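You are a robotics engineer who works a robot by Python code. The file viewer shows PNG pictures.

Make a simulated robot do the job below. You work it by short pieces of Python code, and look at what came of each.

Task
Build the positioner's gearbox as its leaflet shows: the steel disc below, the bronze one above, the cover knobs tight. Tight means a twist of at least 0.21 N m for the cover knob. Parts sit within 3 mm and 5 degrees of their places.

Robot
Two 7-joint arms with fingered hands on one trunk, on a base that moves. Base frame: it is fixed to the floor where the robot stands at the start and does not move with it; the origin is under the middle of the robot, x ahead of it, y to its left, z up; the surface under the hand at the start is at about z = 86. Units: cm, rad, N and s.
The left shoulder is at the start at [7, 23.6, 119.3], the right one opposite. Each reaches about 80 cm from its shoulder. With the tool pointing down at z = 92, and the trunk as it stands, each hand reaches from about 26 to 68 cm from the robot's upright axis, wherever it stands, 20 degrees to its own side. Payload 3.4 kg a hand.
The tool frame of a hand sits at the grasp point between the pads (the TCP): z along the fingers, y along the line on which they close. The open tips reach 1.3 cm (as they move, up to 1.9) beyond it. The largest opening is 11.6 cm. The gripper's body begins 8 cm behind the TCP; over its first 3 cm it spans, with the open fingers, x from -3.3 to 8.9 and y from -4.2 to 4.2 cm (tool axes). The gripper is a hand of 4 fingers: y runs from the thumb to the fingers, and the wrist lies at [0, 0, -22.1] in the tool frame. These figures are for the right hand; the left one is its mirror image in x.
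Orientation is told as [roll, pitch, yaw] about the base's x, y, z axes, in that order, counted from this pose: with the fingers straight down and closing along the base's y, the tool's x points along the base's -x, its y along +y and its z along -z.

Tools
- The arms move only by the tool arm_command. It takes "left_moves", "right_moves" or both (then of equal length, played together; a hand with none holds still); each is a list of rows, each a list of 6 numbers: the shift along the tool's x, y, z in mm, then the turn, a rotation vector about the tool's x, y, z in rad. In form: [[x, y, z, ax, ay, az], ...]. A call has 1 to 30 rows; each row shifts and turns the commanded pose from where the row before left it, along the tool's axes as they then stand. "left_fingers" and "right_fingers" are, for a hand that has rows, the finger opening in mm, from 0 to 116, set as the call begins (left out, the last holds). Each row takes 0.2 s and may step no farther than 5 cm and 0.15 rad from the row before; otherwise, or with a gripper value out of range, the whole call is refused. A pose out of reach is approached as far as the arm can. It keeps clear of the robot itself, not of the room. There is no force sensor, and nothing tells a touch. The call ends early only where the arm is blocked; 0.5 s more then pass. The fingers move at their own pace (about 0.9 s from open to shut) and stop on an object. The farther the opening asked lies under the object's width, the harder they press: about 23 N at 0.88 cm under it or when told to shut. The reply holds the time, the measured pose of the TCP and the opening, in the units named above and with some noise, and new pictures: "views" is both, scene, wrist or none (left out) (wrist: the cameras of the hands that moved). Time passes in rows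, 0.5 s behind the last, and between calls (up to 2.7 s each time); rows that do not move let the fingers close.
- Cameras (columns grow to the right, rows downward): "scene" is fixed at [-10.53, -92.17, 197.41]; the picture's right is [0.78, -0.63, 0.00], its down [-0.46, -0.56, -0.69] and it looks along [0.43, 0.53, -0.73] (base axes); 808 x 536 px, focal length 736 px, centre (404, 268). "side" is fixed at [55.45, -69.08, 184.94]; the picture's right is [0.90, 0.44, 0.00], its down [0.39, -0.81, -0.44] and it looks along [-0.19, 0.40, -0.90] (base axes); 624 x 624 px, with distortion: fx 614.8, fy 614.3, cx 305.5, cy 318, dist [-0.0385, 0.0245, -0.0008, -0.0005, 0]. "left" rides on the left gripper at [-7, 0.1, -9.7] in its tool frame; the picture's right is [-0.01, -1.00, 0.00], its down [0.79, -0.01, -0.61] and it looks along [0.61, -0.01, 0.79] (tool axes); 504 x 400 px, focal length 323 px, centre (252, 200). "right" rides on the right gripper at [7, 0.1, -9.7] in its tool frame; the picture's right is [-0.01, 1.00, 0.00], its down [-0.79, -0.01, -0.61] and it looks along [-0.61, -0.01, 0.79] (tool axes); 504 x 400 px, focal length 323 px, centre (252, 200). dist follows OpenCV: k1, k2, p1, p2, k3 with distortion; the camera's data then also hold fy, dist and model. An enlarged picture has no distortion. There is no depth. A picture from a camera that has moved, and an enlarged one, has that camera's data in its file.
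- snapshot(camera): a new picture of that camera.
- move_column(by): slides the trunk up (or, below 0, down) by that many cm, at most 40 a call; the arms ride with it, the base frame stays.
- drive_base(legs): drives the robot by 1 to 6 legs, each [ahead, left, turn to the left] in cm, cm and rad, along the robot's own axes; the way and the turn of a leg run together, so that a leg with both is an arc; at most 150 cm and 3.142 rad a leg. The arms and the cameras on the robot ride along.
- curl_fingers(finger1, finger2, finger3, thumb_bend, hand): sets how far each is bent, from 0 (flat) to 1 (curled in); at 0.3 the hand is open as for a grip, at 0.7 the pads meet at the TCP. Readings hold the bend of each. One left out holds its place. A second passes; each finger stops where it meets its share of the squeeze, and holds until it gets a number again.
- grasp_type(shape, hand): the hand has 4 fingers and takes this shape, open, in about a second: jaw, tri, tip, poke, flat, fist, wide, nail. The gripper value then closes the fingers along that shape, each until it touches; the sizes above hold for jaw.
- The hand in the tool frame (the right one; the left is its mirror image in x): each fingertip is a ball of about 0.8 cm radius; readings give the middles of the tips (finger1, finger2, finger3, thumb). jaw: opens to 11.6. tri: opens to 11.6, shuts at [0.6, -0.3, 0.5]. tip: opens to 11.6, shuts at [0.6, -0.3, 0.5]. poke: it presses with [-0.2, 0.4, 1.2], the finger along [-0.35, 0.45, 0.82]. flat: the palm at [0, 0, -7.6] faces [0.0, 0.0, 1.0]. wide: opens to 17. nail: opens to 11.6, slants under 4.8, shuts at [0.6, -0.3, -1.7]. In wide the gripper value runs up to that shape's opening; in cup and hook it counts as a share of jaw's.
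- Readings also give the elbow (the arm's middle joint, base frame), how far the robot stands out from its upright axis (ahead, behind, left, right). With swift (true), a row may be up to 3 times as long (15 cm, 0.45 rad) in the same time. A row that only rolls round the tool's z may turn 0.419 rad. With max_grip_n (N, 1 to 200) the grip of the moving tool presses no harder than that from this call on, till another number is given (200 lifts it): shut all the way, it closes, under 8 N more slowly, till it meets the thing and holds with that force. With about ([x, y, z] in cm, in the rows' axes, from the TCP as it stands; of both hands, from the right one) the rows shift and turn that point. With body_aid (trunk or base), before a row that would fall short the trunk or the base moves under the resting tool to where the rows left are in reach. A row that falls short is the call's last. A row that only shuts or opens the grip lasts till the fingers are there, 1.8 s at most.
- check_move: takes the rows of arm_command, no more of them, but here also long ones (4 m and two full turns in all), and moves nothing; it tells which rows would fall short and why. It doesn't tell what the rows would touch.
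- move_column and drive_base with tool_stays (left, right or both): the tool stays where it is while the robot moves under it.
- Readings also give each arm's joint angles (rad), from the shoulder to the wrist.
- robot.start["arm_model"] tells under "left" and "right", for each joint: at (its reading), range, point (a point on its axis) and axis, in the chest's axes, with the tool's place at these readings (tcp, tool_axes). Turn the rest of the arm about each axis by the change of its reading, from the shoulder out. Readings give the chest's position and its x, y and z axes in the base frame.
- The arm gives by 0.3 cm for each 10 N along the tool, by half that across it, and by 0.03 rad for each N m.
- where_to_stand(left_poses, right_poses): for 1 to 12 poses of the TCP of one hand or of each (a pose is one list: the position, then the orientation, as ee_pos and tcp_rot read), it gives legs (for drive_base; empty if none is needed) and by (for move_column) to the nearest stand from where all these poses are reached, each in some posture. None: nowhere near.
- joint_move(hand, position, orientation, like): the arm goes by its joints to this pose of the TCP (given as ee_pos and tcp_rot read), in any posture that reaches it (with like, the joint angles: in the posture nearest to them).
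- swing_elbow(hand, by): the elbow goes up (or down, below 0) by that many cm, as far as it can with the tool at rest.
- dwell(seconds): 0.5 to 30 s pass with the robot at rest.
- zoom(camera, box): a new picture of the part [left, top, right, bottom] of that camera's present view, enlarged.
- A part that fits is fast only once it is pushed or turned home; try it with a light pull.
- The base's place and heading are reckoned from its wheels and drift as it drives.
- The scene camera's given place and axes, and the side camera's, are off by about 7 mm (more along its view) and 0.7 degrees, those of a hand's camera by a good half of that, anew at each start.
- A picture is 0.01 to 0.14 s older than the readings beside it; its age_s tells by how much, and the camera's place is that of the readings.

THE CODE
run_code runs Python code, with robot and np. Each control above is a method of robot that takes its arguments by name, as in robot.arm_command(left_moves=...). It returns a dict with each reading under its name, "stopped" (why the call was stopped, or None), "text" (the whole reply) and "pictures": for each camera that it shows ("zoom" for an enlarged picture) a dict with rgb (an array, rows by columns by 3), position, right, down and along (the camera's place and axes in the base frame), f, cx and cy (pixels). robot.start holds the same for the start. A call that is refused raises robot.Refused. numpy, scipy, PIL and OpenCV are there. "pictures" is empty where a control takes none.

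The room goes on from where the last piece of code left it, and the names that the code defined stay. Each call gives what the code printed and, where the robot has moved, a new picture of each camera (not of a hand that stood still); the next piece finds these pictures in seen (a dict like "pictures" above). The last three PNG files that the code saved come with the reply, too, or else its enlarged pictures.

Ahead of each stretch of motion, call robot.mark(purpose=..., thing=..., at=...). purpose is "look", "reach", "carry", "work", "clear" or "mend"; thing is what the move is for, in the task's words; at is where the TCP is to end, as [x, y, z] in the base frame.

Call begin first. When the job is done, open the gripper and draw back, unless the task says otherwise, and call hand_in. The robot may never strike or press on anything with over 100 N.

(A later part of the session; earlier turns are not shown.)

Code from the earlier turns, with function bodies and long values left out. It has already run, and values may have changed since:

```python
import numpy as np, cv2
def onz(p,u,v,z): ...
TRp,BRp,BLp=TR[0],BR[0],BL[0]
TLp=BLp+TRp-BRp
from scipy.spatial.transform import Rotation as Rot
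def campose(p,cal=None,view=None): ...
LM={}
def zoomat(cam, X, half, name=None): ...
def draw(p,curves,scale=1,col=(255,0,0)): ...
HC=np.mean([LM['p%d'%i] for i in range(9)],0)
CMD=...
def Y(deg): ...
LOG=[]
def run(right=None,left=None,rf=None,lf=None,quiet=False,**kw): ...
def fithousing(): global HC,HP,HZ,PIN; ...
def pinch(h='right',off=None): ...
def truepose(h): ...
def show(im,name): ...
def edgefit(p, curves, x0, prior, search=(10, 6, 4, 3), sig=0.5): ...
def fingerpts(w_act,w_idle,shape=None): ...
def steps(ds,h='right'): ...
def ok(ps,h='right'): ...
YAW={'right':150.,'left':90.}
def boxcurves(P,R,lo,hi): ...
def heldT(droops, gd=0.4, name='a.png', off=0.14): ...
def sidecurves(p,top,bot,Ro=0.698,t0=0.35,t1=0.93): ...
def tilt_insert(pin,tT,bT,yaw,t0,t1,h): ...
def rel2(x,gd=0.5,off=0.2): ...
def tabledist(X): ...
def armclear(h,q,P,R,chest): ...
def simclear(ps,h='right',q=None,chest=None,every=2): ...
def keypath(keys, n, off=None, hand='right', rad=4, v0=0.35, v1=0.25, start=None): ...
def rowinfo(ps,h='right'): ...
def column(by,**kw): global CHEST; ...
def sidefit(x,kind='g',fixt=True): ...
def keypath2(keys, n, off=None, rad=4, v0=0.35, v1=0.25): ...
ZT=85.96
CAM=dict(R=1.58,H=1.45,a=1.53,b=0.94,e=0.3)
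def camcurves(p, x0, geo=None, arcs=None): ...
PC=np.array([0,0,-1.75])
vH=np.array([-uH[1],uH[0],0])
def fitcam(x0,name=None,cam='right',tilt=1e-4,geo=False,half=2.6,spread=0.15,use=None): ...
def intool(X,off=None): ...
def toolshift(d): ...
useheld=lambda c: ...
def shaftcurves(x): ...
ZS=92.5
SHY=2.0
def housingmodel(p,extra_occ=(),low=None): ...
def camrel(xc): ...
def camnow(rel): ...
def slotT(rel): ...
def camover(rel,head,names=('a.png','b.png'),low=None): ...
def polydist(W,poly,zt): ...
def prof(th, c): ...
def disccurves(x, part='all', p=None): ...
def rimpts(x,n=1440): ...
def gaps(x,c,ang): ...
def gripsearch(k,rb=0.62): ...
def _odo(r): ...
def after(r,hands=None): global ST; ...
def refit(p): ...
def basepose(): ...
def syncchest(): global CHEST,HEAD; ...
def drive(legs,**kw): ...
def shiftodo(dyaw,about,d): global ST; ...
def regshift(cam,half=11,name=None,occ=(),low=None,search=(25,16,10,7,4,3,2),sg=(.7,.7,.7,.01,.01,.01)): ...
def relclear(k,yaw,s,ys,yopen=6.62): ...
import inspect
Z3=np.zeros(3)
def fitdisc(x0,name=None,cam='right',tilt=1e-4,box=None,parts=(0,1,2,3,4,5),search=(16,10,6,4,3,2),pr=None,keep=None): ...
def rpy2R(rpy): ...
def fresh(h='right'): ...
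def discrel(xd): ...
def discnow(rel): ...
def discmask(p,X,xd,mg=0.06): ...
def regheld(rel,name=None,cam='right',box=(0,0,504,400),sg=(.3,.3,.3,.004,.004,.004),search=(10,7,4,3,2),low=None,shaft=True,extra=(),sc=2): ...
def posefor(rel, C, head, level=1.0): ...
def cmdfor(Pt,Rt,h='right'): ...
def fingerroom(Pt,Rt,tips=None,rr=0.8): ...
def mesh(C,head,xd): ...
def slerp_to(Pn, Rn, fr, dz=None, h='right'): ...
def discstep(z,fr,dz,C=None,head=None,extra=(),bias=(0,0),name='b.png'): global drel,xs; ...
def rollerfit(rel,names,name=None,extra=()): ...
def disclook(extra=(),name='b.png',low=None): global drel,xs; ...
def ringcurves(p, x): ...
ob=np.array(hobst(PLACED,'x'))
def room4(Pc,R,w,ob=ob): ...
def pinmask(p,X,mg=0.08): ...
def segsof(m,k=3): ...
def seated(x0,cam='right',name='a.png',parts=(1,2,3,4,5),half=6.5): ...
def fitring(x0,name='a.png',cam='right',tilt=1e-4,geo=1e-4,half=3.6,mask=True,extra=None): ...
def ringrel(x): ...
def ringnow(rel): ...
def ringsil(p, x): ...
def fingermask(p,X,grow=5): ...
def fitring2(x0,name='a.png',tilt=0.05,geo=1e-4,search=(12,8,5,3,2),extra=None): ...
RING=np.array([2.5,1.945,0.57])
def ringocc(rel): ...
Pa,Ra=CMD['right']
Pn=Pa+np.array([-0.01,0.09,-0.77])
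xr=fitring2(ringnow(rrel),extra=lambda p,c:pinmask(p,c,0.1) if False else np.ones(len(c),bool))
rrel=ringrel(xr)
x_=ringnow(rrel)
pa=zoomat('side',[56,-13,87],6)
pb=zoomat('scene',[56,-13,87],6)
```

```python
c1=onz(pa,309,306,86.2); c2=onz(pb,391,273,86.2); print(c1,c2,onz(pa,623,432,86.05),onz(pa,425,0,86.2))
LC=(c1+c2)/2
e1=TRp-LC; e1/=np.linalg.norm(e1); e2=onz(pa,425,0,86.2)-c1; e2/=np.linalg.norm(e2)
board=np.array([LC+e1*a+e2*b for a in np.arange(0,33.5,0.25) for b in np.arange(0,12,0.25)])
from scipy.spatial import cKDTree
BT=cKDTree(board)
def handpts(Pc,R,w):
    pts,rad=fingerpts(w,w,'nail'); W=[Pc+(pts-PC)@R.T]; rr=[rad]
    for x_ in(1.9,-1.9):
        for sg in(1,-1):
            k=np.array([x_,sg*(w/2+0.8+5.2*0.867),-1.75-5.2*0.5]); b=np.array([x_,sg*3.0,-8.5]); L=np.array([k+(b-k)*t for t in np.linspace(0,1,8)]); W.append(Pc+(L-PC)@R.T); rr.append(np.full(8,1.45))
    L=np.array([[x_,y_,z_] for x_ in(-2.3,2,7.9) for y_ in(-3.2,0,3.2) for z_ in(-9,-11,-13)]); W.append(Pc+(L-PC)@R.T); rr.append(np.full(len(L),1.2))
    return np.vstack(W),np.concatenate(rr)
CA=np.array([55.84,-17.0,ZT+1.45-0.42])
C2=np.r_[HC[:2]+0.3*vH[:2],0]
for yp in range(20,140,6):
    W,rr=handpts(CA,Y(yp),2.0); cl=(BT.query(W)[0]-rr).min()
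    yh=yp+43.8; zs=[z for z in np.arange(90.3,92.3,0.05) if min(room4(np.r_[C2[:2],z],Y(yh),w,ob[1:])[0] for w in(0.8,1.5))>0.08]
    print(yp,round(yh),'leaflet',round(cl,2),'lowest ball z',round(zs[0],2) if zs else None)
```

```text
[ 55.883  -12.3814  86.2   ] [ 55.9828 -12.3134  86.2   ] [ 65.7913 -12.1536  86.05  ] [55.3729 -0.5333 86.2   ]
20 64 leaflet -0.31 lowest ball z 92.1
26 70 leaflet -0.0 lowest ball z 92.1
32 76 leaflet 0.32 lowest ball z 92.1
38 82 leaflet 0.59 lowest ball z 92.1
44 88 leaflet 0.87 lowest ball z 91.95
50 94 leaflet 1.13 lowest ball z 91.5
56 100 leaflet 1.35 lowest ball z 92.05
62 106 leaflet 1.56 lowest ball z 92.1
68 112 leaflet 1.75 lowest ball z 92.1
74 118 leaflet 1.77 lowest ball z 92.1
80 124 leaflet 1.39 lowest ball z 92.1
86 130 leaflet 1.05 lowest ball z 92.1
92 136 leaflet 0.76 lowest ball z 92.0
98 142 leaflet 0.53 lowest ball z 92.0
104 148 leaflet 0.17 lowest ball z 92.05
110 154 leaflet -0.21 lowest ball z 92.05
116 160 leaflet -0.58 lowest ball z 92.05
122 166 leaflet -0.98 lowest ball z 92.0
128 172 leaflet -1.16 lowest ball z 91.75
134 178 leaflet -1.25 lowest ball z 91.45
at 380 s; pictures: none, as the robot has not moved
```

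```python
for yh in (88,90,91.6,93,95):
    print(yh,[(z,room4(np.r_[C2[:2],z],Y(yh),0.8,ob[1:]),room4(np.r_[C2[:2],z],Y(yh),1.5,ob[1:])[0]) for z in(90.5,90.8,91.1,91.4)])
for L in LOG[::-1]:
    if L.get('right_shape')=='nail' and 0.3<L['right_grip_width']<2.7: print(L['clock'],L['right_grip_width'],L['right_fingertips'])
    if L['clock']<285: break
```

```text
88 [(90.5, (-0.11, 11), -0.18), (90.8, (-0.05, 10), -0.06), (91.1, (-0.05, 10), 0.14), (91.4, (0.02, 10), 0.25)]
90 [(90.5, (-0.01, 11), -0.07), (90.8, (0.03, 10), 0.04), (91.1, (0.03, 10), 0.22), (91.4, (0.09, 10), 0.33)]
91.6 [(90.5, (0.07, 9), 0.02), (90.8, (0.09, 10), 0.12), (91.1, (0.09, 10), 0.29), (91.4, (0.14, 10), 0.39)]
93 [(90.5, (0.0, 9), -0.06), (90.8, (0.03, 10), 0.05), (91.1, (0.03, 10), 0.23), (91.4, (0.09, 10), 0.34)]
95 [(90.5, (-0.1, 9), -0.17), (90.8, (-0.04, 10), -0.05), (91.1, (-0.04, 10), 0.15), (91.4, (0.02, 10), 0.26)]
318.8 2.06 [[1.86, 1.82, -1.67], [-1.92, 1.84, -1.74], [-1.93, -2.06, -1.7], [1.84, -1.83, -1.79]]
317.2 0.67 [[1.87, 0.98, -1.9], [-1.9, 1.07, -1.86], [-1.86, -1.09, -1.92], [1.86, -0.98, -1.82]]
316.3 0.67 [[1.87, 0.98, -1.9], [-1.9, 1.07, -1.86], [-1.86, -1.09, -1.92], [1.86, -0.98, -1.82]]
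315.4 0.67 [[1.87, 0.98, -1.9], [-1.9, 1.07, -1.86], [-1.86, -1.09, -1.92], [1.85, -1.06, -1.81]]
314.7 0.67 [[1.87, 0.98, -1.9], [-1.9, 1.07, -1.86], [-1.86, -1.09, -1.92], [1.94, -0.99, -1.92]]
310.9 0.7 [[1.87, 0.98, -1.9], [-1.9, 1.07, -1.86], [-1.85, -1.12, -1.74], [1.94, -0.99, -1.92]]
308.2 0.72 [[1.87, 0.98, -1.9], [-1.9, 1.07, -1.86], [-1.85, -1.12, -1.74], [1.94, -0.99, -1.92]]
306.4 0.75 [[1.87, 0.98, -1.9], [-1.9, 1.07, -1.86], [-1.85, -1.12, -1.74], [1.94, -0.99, -1.92]]
305.5 0.75 [[1.87, 0.98, -1.9], [-1.9, 1.07, -1.86], [-1.85, -1.12, -1.74], [1.94, -0.99, -1.92]]
304.1 2.51 [[1.96, 2.11, -1.75], [-1.96, 2.06, -1.71], [-1.93, -2.09, -1.77], [1.85, -2.06, -1.76]]
302.9 2.51 [[1.96, 2.11, -1.75], [-1.96, 2.06, -1.71], [-1.93, -2.09, -1.77], [1.85, -2.06, -1.76]]
293.6 0.83 [[1.83, 1.18, -1.81], [-1.91, 1.23, -1.76], [-1.91, -1.17, -1.78], [1.87, -1.08, -1.79]]
292.3 0.83 [[1.83, 1.18, -1.81], [-1.91, 1.23, -1.76], [-1.91, -1.17, -1.78], [1.87, -1.08, -1.79]]
290.9 2.58 [[1.91, 2.15, -1.79], [-1.96, 2.1, -1.83], [-1.93, -2.05, -1.78], [1.88, -2.06, -1.85]]
289.7 2.58 [[1.91, 2.15, -1.79], [-1.96, 2.1, -1.83], [-1.93, -2.05, -1.78], [1.88, -2.06, -1.85]]
285.0 2.58 [[1.91, 2.15, -1.79], [-1.8, 1.95, -1.83], [-1.85, -1.99, -1.76], [1.88, -2.06, -1.85]]
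284.0 0.9 [[1.87, 1.41, -1.67], [-1.93, 0.67, -1.8], [-1.98, -0.74, -1.77], [1.93, -1.46, -1.86]]
at 380 s; pictures: none, as the robot has not moved
```

```python
robot.mark(purpose='clear',thing='green ring',at=[float(v) for v in CMD['right'][0]+[0,0,4.5]])
run(right=steps([[0,0,0],[0,0,0.02],[0,0,0.3],[0,0,1.0],[0,0,2.2],[0,0,3.6],[0,0,4.6]]),rf=35)
fresh(); dH,rv=regshift('right',name='b.png',low=89.3,sg=(.4,.4,.4,.003,.003,.004),search=(10,7,4,3,2))
xr=fitring2(np.r_[HC[:2],89.82,RING,0,0],extra=lambda p,c:pinmask(p,c,0.1),search=(8,5,3,2)); print(xr[:2]-HC[:2])
ya=91.6-43.8
ps=keypath([(pinch('right',PC),91.6,0),([47,-16,95.6],72,0),([54,-18,93.5],52,0),(np.r_[CA[:2]-[0.05,0.2],91.5],ya,0),(np.r_[CA[:2]-[0.05,0.2],CA[2]+2.3],ya,0)],13,off=PC,rad=2.5); rowinfo(ps); ok(ps)
for P_,R_ in ps:
    W,rr=handpts(P_+R_@PC,R_,2.5); print((P_+R_@PC).round(1),round((BT.query(W)[0]-rr).min(),2),room4(P_+R_@PC,R_,2.5))
```

```text
right t 382.3 pos [40.641 -8.19  93.33 ] rpy [-0.005, -0.001, 1.5995] err [-0.07  0.29 -0.12] [ 0.001 -0.005  0.001] w 3.55 stop None
   tips [[1.9, 2.51, -1.67], [-1.86, 2.53, -1.68], [-1.97, -2.51, -1.67], [1.93, -2.51, -1.68]] q [1.534, 0.696, -1.405, 1.988, -1.545, 1.714, 1.962] chest [2.55, -26.06, 111.56]
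housing reg right [-0.074 -0.019 -0.077 -0.002  0.002  0.004] n 325 med 0.44 inl 0.75
right shift at housing [ 0.034 -0.037  0.061] rot [ 0.0018  0.004  -0.0015] tcp shift [ 0.047 -0.043  0.061]
ring [40.683 -8.282 89.858  2.5    1.945  0.57   0.027  0.004] in tool [0.058 0.01  3.534] 0.41 0.78
[-0.0023  0.0284]
max step 21.0 max turn 0.084 n 13
[41.3 -9.2 95.2] 10.38 (1.84, 0)
[ 42.3 -10.4  95.3] 9.5 (1.86, 0)
[ 43.6 -11.9  95.4] 8.35 (2.24, 0)
[ 44.9 -13.5  95.5] 7.2 (3.37, 0)
[ 46.3 -15.1  95.5] 6.31 (3.54, 9)
[ 47.8 -16.1  95.3] 5.68 (3.61, 9)
[ 49.4 -16.7  94.9] 5.15 (3.96, 9)
[ 51.1 -17.2  94.4] 5.13 (4.45, 9)
[ 52.8 -17.6  93.9] 4.95 (4.22, 15)
[ 54.4 -17.7  92.9] 4.27 (3.58, 15)
[ 55.3 -17.4  91.5] 2.82 (3.1, 15)
[ 55.7 -17.2  90.2] 2.05 (3.02, 15)
[ 55.8 -17.2  89.3] 1.73 (2.81, 14)
at 382 s; pictures: scene, right, side, b.png, a.png
```

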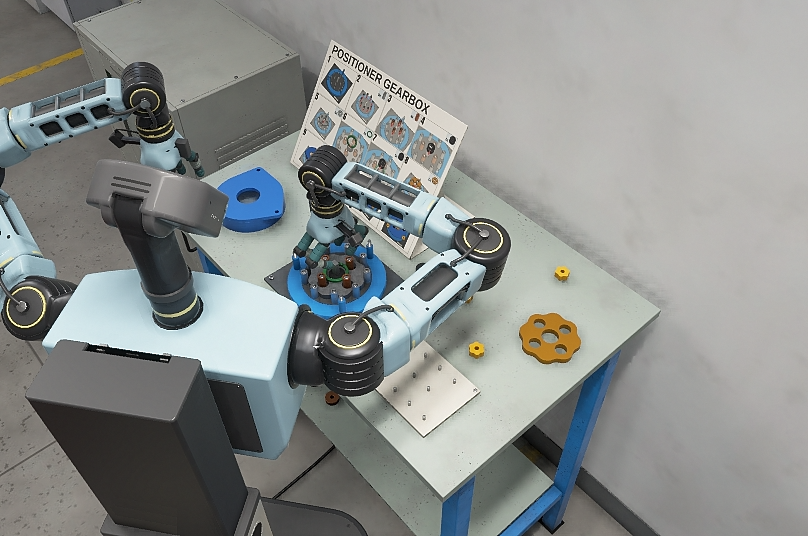

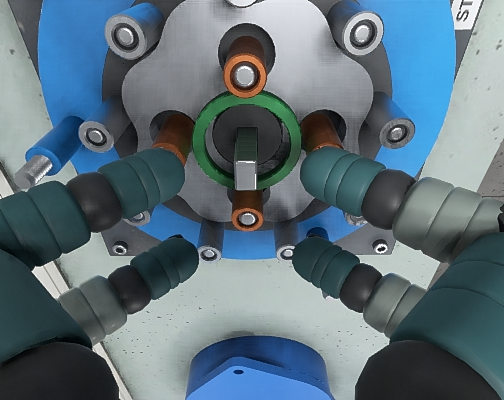

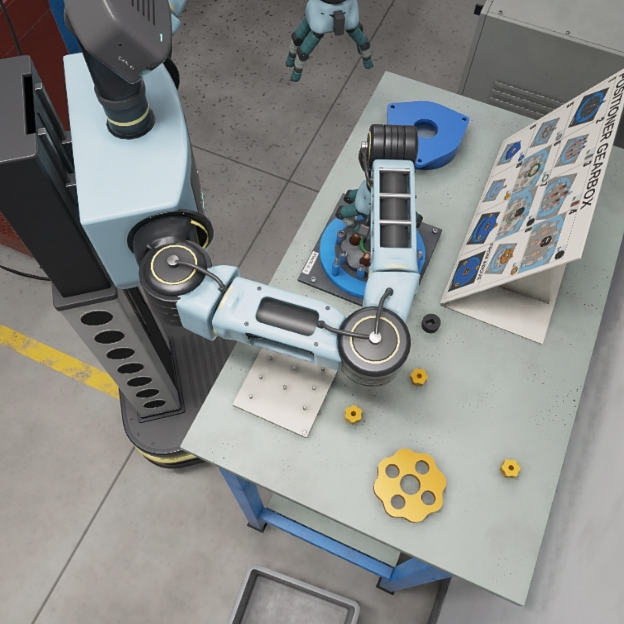

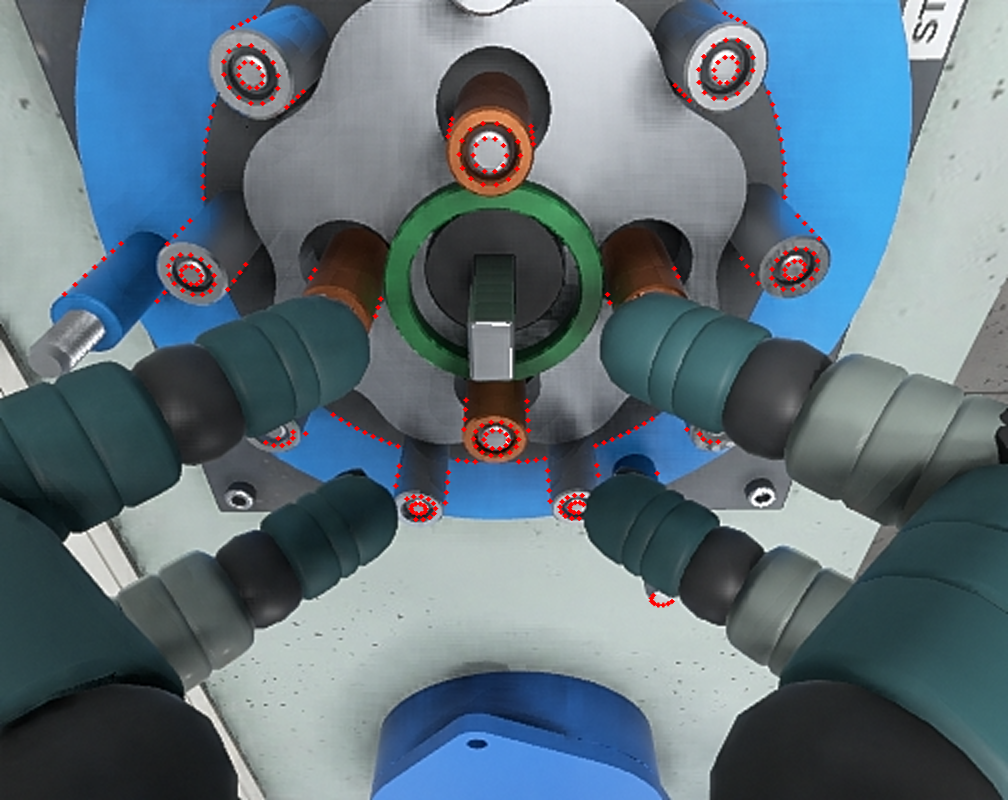

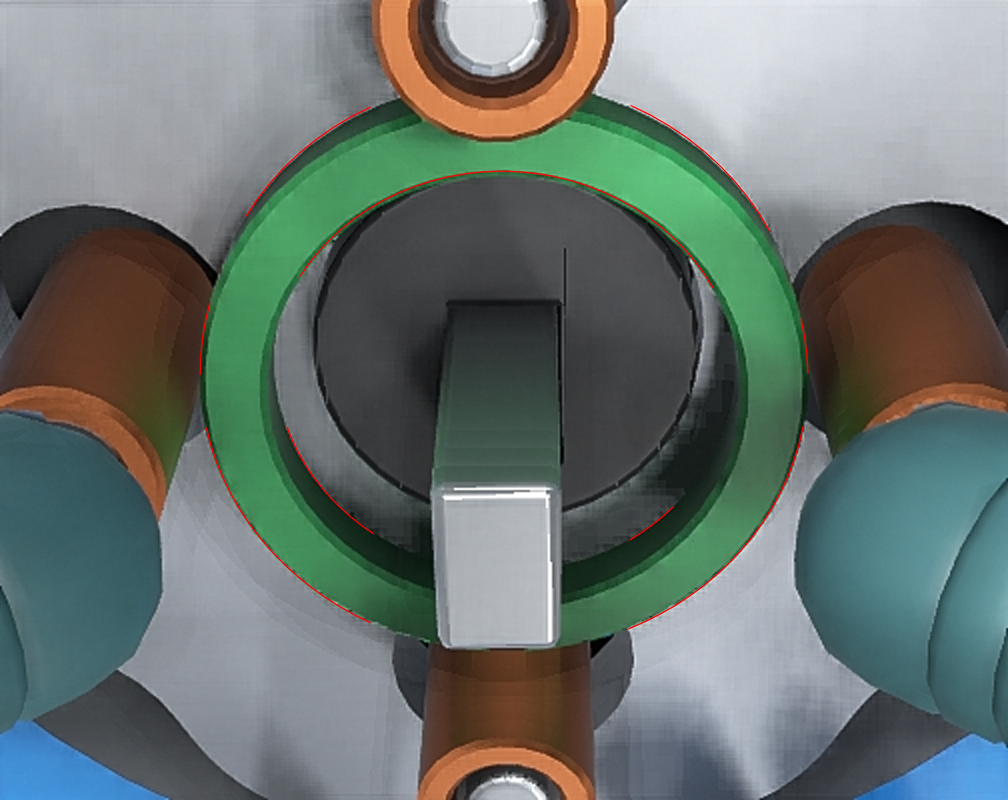

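```python
robot.mark(purpose='reach',thing='cam 2',at=[float(v) for v in CA-[0,0,1.75]])
run(right=ps,rf=25); YAW['right']=ya; fresh()
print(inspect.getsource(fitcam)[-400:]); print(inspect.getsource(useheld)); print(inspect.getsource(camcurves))
xc=fitcam(np.r_[55.84,-17.0,ZT+1.45,np.radians(48.2),0,0],'a.png',spread=0.25)
```

```text
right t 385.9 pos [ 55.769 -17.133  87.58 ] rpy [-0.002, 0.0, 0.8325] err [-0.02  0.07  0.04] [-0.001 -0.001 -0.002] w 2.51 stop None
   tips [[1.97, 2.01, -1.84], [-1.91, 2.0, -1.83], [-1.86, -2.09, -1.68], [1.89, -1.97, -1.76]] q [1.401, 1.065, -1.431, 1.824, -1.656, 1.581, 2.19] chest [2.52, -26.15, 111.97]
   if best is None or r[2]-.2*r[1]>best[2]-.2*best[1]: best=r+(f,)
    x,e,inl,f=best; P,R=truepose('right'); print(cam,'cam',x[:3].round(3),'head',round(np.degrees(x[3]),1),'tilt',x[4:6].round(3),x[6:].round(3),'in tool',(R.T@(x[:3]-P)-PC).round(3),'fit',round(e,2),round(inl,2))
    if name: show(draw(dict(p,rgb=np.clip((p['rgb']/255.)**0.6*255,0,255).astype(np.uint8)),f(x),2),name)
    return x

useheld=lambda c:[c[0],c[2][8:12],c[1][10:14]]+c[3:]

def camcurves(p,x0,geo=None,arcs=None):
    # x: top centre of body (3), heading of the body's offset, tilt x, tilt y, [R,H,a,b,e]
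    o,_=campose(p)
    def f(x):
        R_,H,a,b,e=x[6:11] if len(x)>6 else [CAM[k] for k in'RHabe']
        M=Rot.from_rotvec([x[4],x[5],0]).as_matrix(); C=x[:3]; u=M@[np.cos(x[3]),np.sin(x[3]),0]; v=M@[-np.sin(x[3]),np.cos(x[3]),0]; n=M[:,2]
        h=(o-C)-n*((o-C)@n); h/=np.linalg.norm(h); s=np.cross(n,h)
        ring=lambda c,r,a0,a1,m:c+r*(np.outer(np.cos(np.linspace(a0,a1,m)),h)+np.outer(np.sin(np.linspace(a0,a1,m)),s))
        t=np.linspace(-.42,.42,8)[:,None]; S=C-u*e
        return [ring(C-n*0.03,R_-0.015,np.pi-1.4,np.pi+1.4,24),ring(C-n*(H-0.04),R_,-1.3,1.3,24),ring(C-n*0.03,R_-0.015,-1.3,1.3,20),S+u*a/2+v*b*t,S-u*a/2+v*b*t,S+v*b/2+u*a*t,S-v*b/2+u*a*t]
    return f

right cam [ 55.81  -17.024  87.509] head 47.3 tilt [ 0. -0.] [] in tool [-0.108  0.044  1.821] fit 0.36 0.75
at 386 s; pictures: scene, right, side, a.png
```

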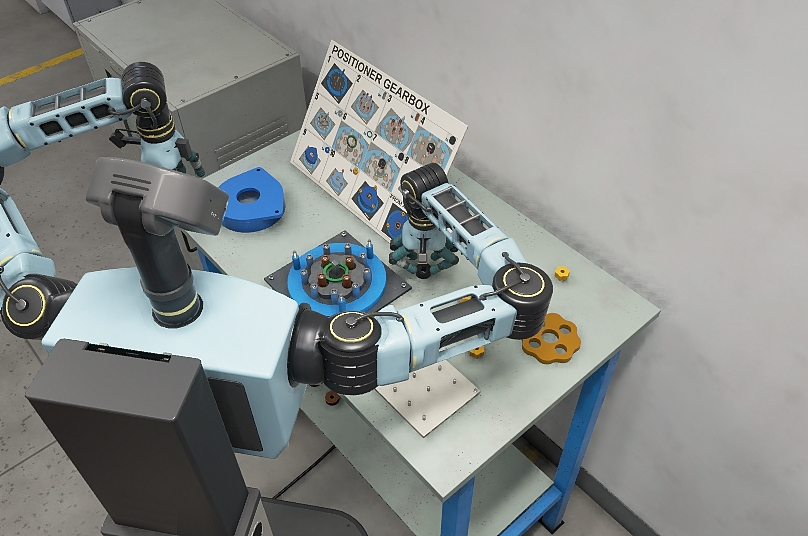

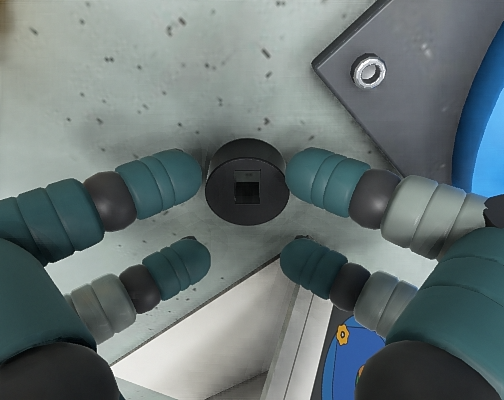

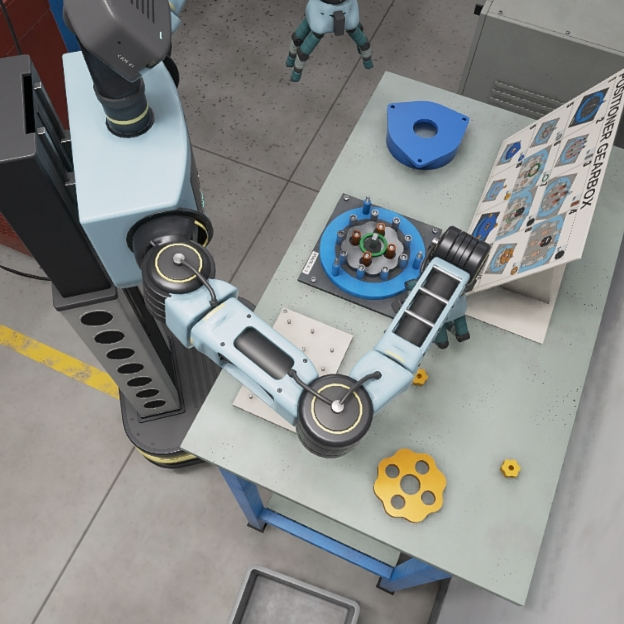

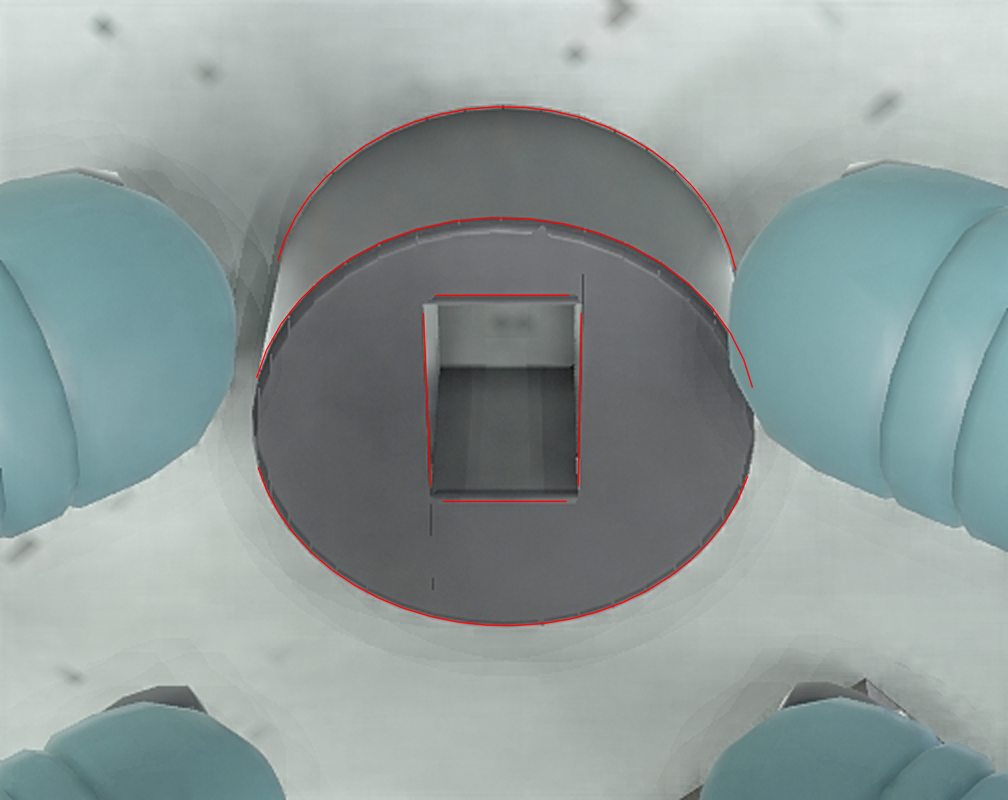

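```python
Pa,Ra=CMD['right']; Pn=Pa+Ra@np.array([-0.168,0.044,2.24])
run(right=slerp_to(Pn,Ra,[.4,.8,1,1,1],[.2,.5,.78,.93,1])); fresh()
xc=fitcam(xc,'a.png',use=useheld)
```

```text
right t 387.5 pos [ 55.83  -16.843  85.42 ] rpy [-0.002, 0.0, 0.8325] err [-0.04  0.2   0.12] [-0.001 -0.001 -0.002] w 2.51 stop None
   tips [[1.97, 2.01, -1.84], [-1.91, 2.0, -1.83], [-1.86, -2.09, -1.68], [1.89, -1.97, -1.76]] q [1.361, 1.051, -1.45, 1.805, -1.689, 1.534, 2.187] chest [2.52, -26.15, 111.97]
right cam [ 55.863 -16.908  87.465] head 47.8 tilt [0. 0.] [] in tool [ 0.025 -0.072 -0.295] fit 0.24 0.77
at 388 s; pictures: scene, right, side, a.png
```

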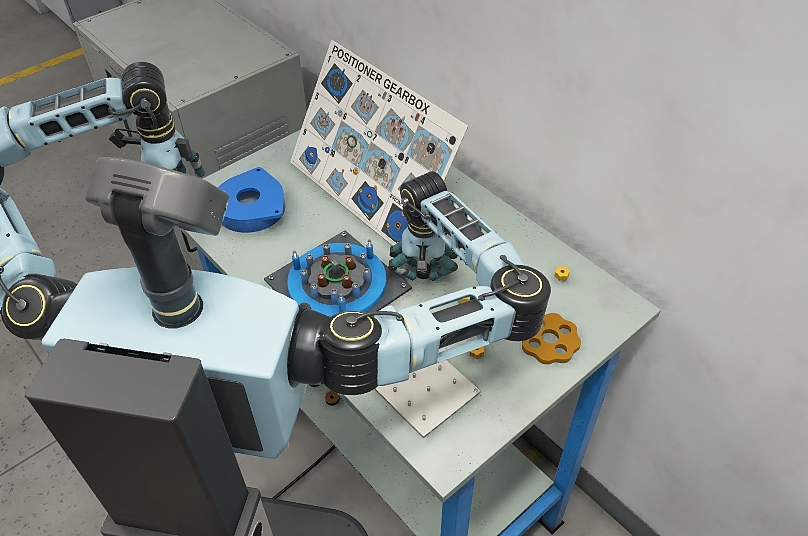

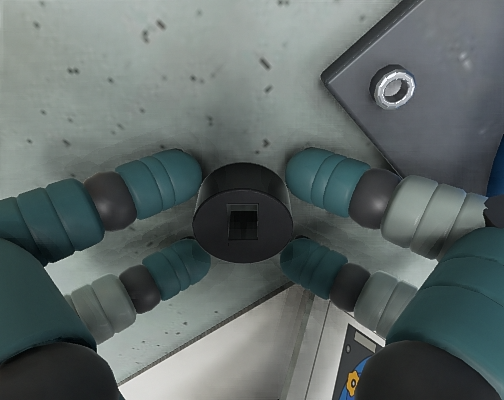

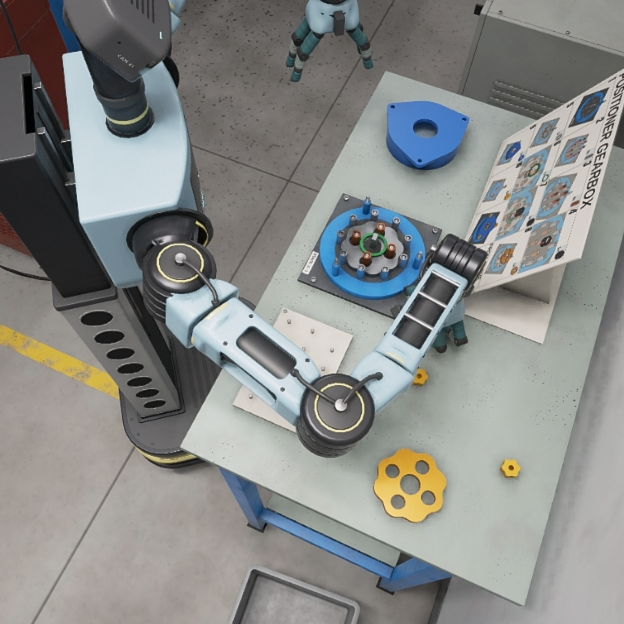

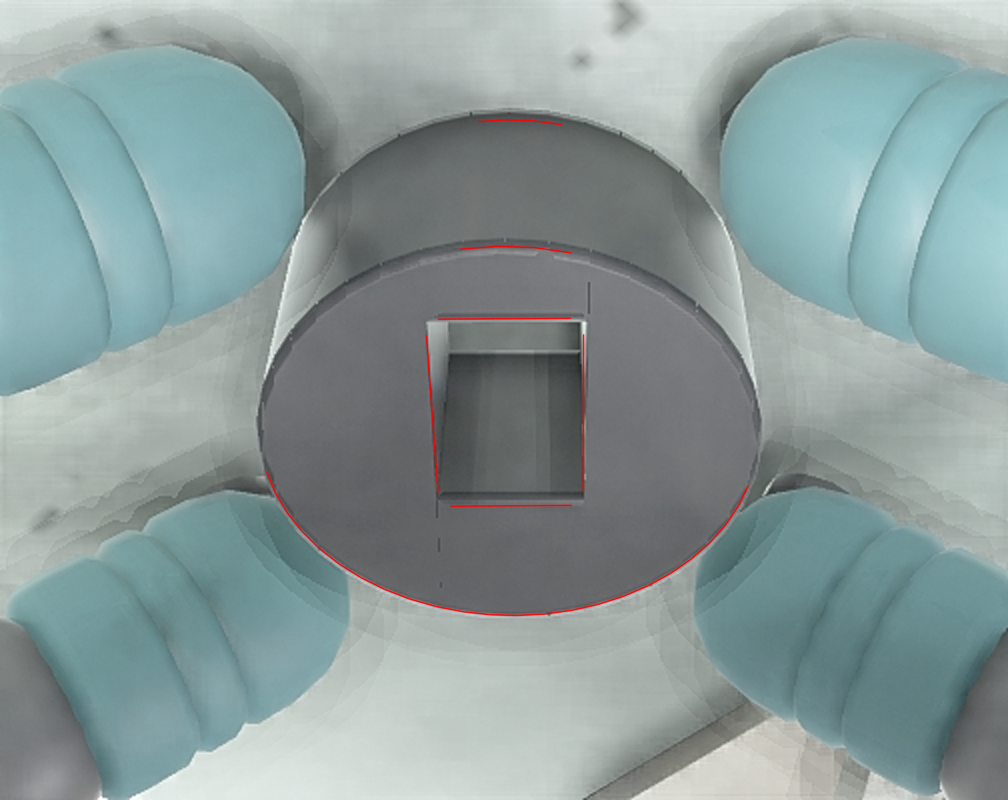

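```python
Pa,Ra=CMD['right']; Pn=Pa+Ra@np.array([0.02,-0.05,0.03])
run(right=slerp_to(Pn,Ra,[1,1,1,1]),rf=0,max_grip_n=200)
robot.mark(purpose='carry',thing='cam 2',at=[float(C2[0]),float(C2[1]),88.8])
run(right=steps([[0,0,z] for z in(0.3,0.9,1.6,2.0)])); fresh()
Pq,Rq=truepose('right')
xc=fitcam(np.r_[Pq+Rq@(PC+[0.0,0,-0.55]),xc[3],0,0],'a.png',use=useheld,tilt=0.03); crel=camrel(xc); print(crel)
```

```text
right t 389.3 pos [ 55.791 -16.803  85.43 ] rpy [-0.002, 0.0, 0.8325] err [-0.1   0.29  0.16] [-0.001 -0.001 -0.002] w 0.76 stop None
   tips [[1.85, 0.96, -1.9], [-1.91, 0.96, -1.91], [-1.9, -1.11, -1.9], [1.93, -1.01, -1.89]] q [1.361, 1.051, -1.45, 1.805, -1.689, 1.534, 2.189] chest [2.53, -26.14, 111.97]
right t 390.5 pos [ 55.831 -16.823  87.33 ] rpy [-0.002, 0.0, 0.8325] err [-0.06  0.27  0.06] [-0.001 -0.001 -0.002] w 0.69 stop None
   tips [[1.9, 0.79, -2.01], [-1.91, 0.96, -1.91], [-1.86, -1.06, -1.92], [1.91, -0.93, -2.06]] q [1.389, 1.056, -1.426, 1.815, -1.663, 1.578, 2.19] chest [2.53, -26.14, 111.97]
right cam [ 55.829 -16.889  89.672] head 47.0 tilt [-0.028  0.031] [] in tool [ 0.05  -0.048 -0.592] fit 0.35 0.69
(array([ 0.0497, -0.0479, -2.3419]), array([-0.9991, -0.0117,  0.0418]), array([-0.0418, -0.0063, -0.9991]))
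at 391 s; pictures: scene, right, side, a.png
```

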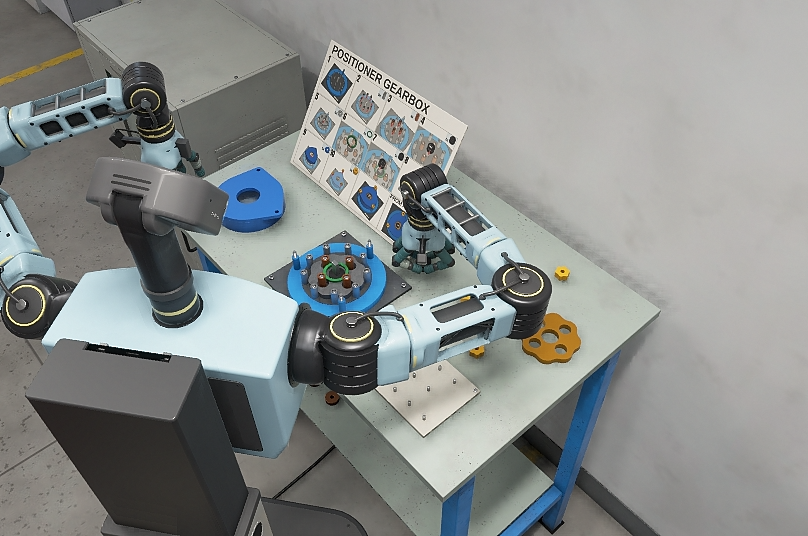

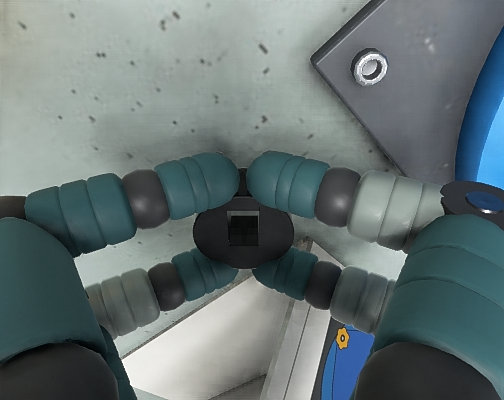

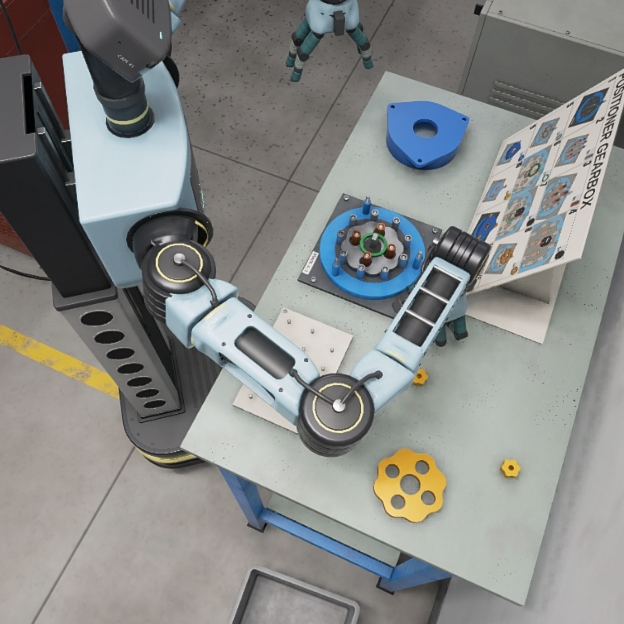

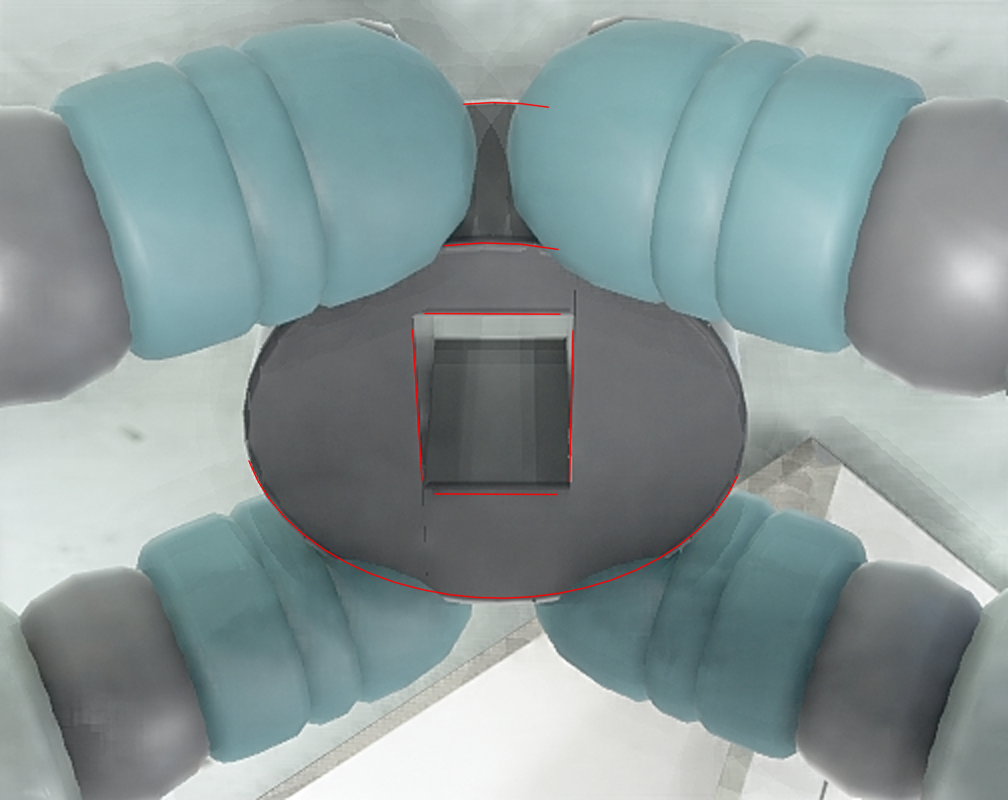

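```python
yh=ya+(SHY+90-47.3); print(yh)
Rh=Y(yh); slot=crel[0]-crel[1]*CAM['e']-crel[2]*CAM['H']; slot0=crel[0]-np.array([-1,0,0])*CAM['e']+np.array([0,0,1.45]); print(slot,slot0)
Pe=np.r_[HC[:2],ZS+0.7]-Rh@((slot+slot0)/2)-np.array([-0.03,0.24,0.0]); print(Pe)
ps=keypath([(CMD['right'][0],ya,0),([55,-17.6,91],ya+3,0),([49,-16,93.5],ya+22,0),(np.r_[Pe[:2],Pe[2]+0.5],yh,0),(Pe,yh,0)],16,off=Z3,rad=2.0,v0=.3,v1=.15); rowinfo(ps); ok(ps)
for P_,R_ in ps:
    W,rr=handpts(P_+R_@PC,R_,0.8); print((P_+R_@PC).round(1),round((BT.query(W)[0]-rr).min(),2),room4(P_+R_@PC,R_,0.8))
```

```text
92.5
[ 0.405  -0.0353 -0.9055] [ 0.3447 -0.0479 -0.8919]
[40.6572 -8.178  92.3013]
max step 17.0 max turn 0.073 n 16
[ 55.7 -17.2  89.9] 2.0 (3.69, 14)
[ 55.4 -17.4  91.1] 2.63 (3.82, 15)
[ 54.8 -17.5  92.5] 3.51 (3.98, 15)
[ 53.6 -17.2  93.3] 4.08 (3.97, 15)
[ 52.3 -16.9  93.9] 4.33 (4.23, 15)
[ 51.  -16.5  94.4] 4.31 (4.67, 9)
[ 49.7 -16.1  94.9] 4.69 (4.42, 9)
[ 48.4 -15.4  95.2] 5.19 (3.91, 9)
[ 47.1 -14.2  95.1] 5.88 (3.37, 9)
[ 45.8 -13.   95. ] 6.91 (3.1, 9)
[ 44.6 -11.8  94.9] 8.02 (2.45, 0)
[ 43.3 -10.6  94.8] 9.15 (1.58, 0)
[42.2 -9.6 94.7] 10.17 (1.24, 0)
[41.3 -8.8 94.5] 10.87 (1.11, 0)
[40.9 -8.4 94.2] 11.17 (1.06, 0)
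[40.7 -8.2 94.1] 11.34 (0.97, 0)
at 391 s; pictures: scene, side
```

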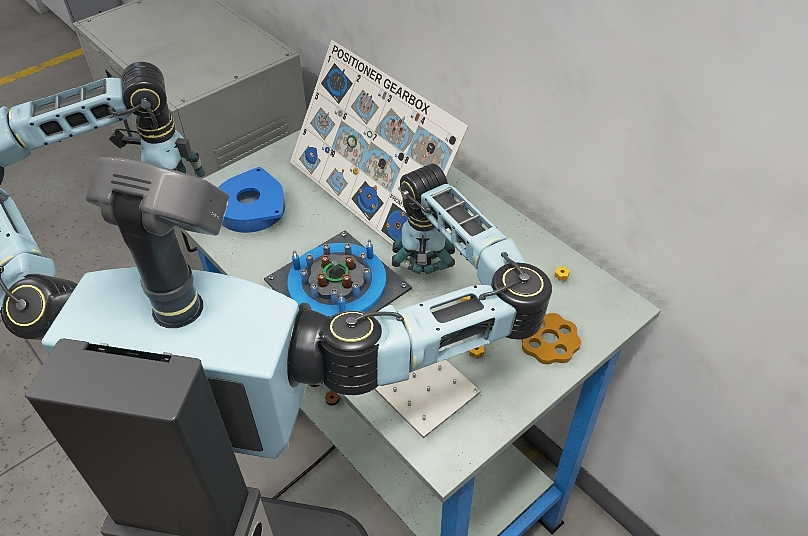

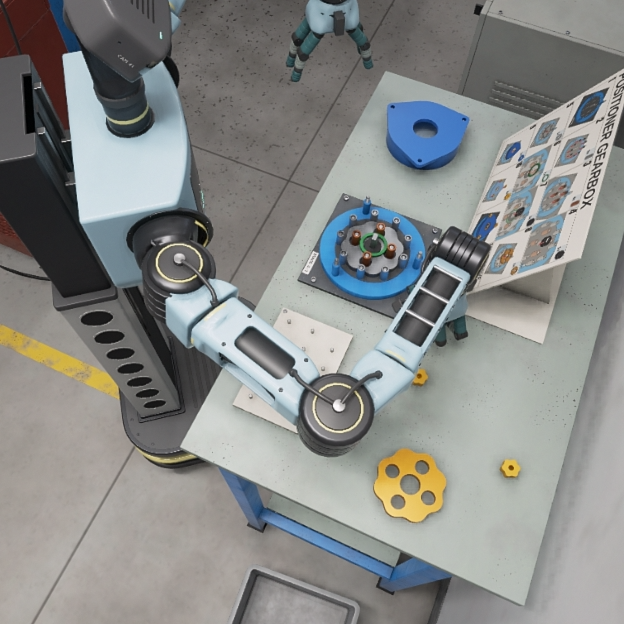

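```python
run(right=ps); YAW['right']=yh; fresh()
crel,e,da=camover(crel,SHY+90,low=89.3); print(crel)
```

```text
right t 394.2 pos [40.632 -7.72  92.33 ] rpy [-0.001, 0.002, 1.6115] err [-0.03  0.46  0.03] [-0.002 -0.001 -0.003] w 0.67 stop None
   tips [[1.83, 0.73, -2.03], [-1.91, 0.96, -1.91], [-1.86, -1.06, -1.92], [1.91, -0.93, -2.06]] q [1.499, 0.691, -1.41, 1.983, -1.58, 1.698, 1.946] chest [2.67, -26.18, 112.0]
right cam [40.685 -7.766 94.673] head 91.5 tilt [-0.093 -0.017] [] in tool [ 0.052 -0.054 -0.593] fit 0.27 0.72
housing reg right [-0.06  -0.22  -0.134 -0.003  0.001  0.004] n 218 med 0.52 inl 0.73
shaft - slot mouth [-0.088  0.111 -0.749] turn 0.7 tilt [-0.09  -0.013]
(array([ 0.0521, -0.0538, -2.3427]), array([-0.9957, -0.0147,  0.0915]), array([-0.0917,  0.0118, -0.9957]))
at 394 s; pictures: scene, right, side, a.png, b.png
```

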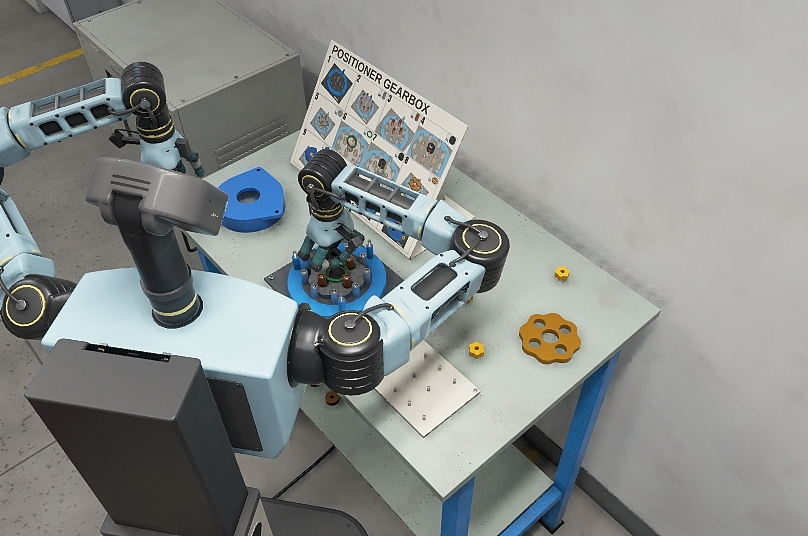

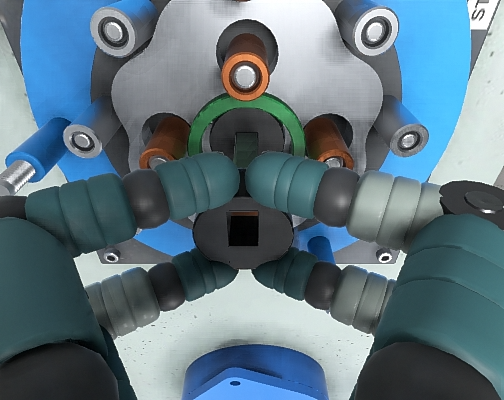

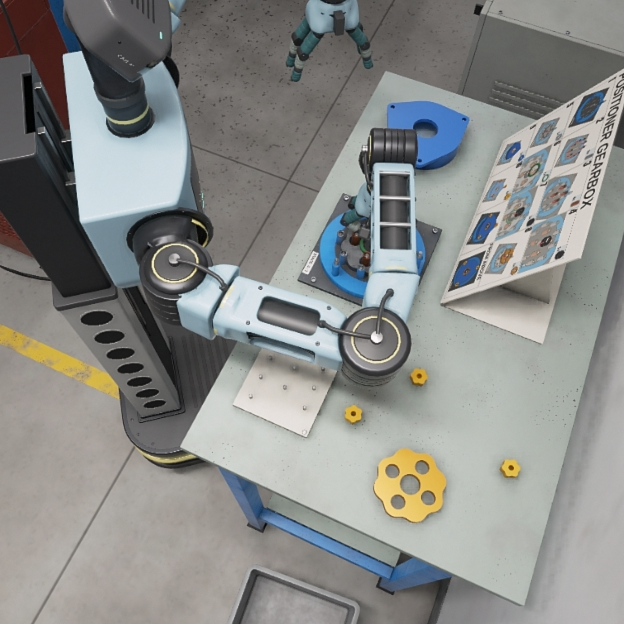

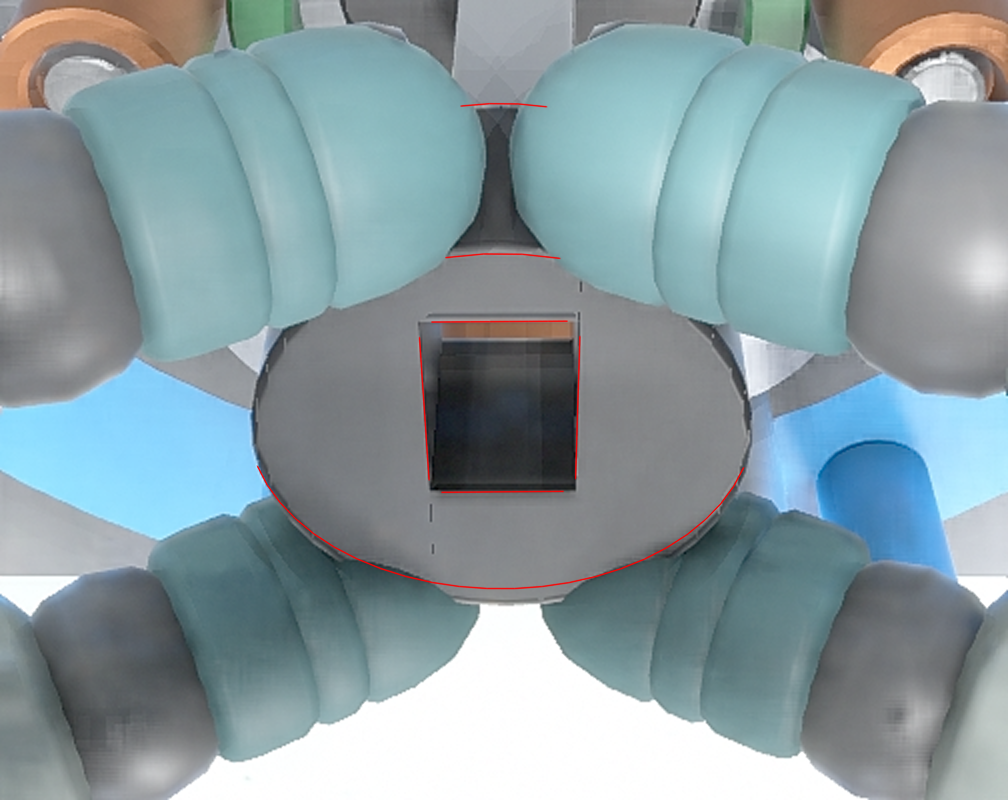

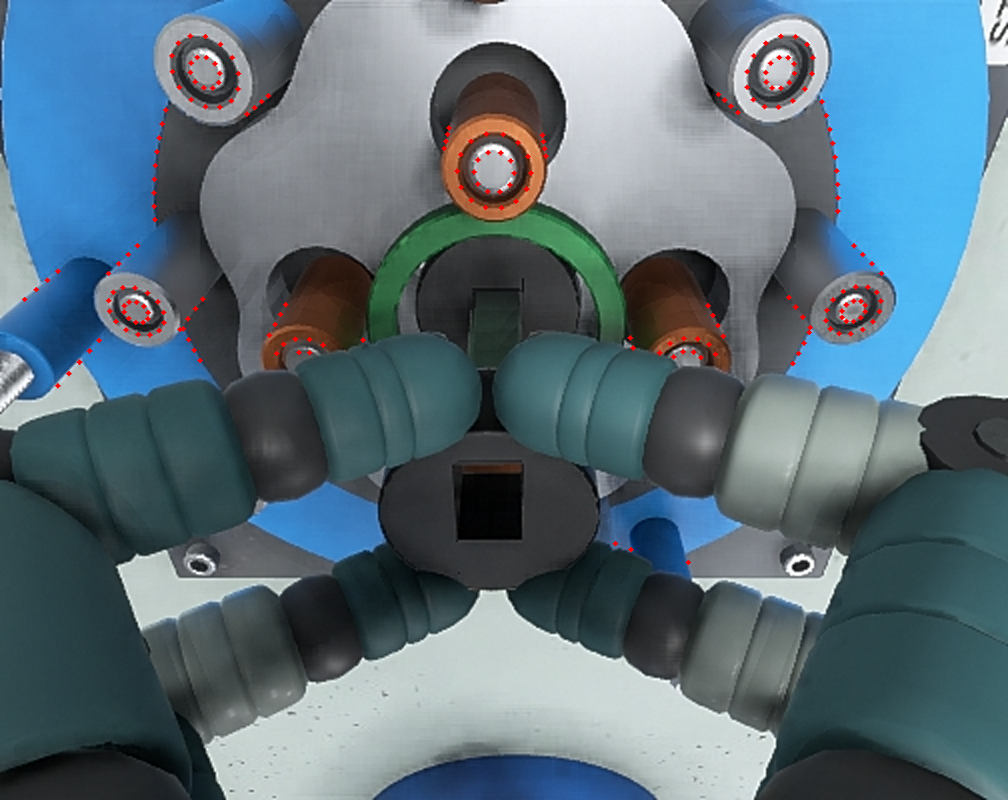

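```python
Pq,Rq=truepose('right'); p=zoomat('right',Pq+Rq@(PC+[0.05,-0.05,-0.2]),2.6)
def usemine(c): return [c[0][[0,1,2,3]],c[0][11:13],c[0][20:24],c[2][9:11],c[1][11:13]]+c[3:]
def camc2(p,x):
    o,_=campose(p); R_,H,a,b,e=[CAM[k] for k in'RHabe']; H=1.48
    M=Rot.from_rotvec([x[4],x[5],0]).as_matrix(); C=x[:3]; u=M@[np.cos(x[3]),np.sin(x[3]),0]; v=M@[-np.sin(x[3]),np.cos(x[3]),0]; n=M[:,2]
    h=(o-C)-n*((o-C)@n); h/=np.linalg.norm(h); s=np.cross(n,h)
    ring=lambda c,r,a0,a1,m:c+r*(np.outer(np.cos(np.linspace(a0,a1,m)),h)+np.outer(np.sin(np.linspace(a0,a1,m)),s))
    t=np.linspace(-.42,.42,8)[:,None]; S=C-u*e
    return [ring(C-n*.04,R_,np.pi-.15,np.pi+.15,10),ring(C-n*.04,R_,1.2,1.65,10),ring(C-n*.04,R_,-1.65,-1.2,10),ring(C-n*.04,R_,-.17,.17,10),ring(C-n*(H-.04),R_,-.08,.08,8),S+v*b/2+u*a*t,S-v*b/2+u*a*t]
for t0 in(0,-0.03):
    x,er,inl=edgefit(p,lambda x:camc2(p,x),np.r_[Pq+Rq@(PC+[0.03,-0.05,-0.59]),np.radians(92),t0,0],np.array([.3,.3,.3,.1,.05,.01]),search=(7,5,3,2))
    print(x.round(3),np.degrees(x[3]).round(1),er,inl,Rq.T@(x[:3]-Pq)-PC)
show(draw(dict(p,rgb=np.clip((p['rgb']/255.)**0.6*255,0,255).astype(np.uint8)),camc2(p,x),2),'a.png')
r_=camrel(x); print('shaft - mouth',np.r_[HC[:2],ZS]-(Pq+Rq@slotT(r_)))
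fresh('left'); pl=zoomat('left',np.r_[HC[:2],92.5],3.2,'b.png'); ps_=zoomat('scene',np.r_[HC[:2],92.5],3.2,'c.png')
```

```text
[40.745 -7.879 94.597  1.602 -0.027  0.002] 91.8 0.4271515229071437 0.765625 [-0.0664 -0.0561 -0.523 ]
[40.745 -7.886 94.604  1.602 -0.028  0.002] 91.8 0.48059925695470623 0.828125 [-0.0592 -0.0555 -0.5297]
shaft - mouth [-0.0661 -0.0889 -0.6628]
at 394 s; pictures: a.png, b.png, c.png
```

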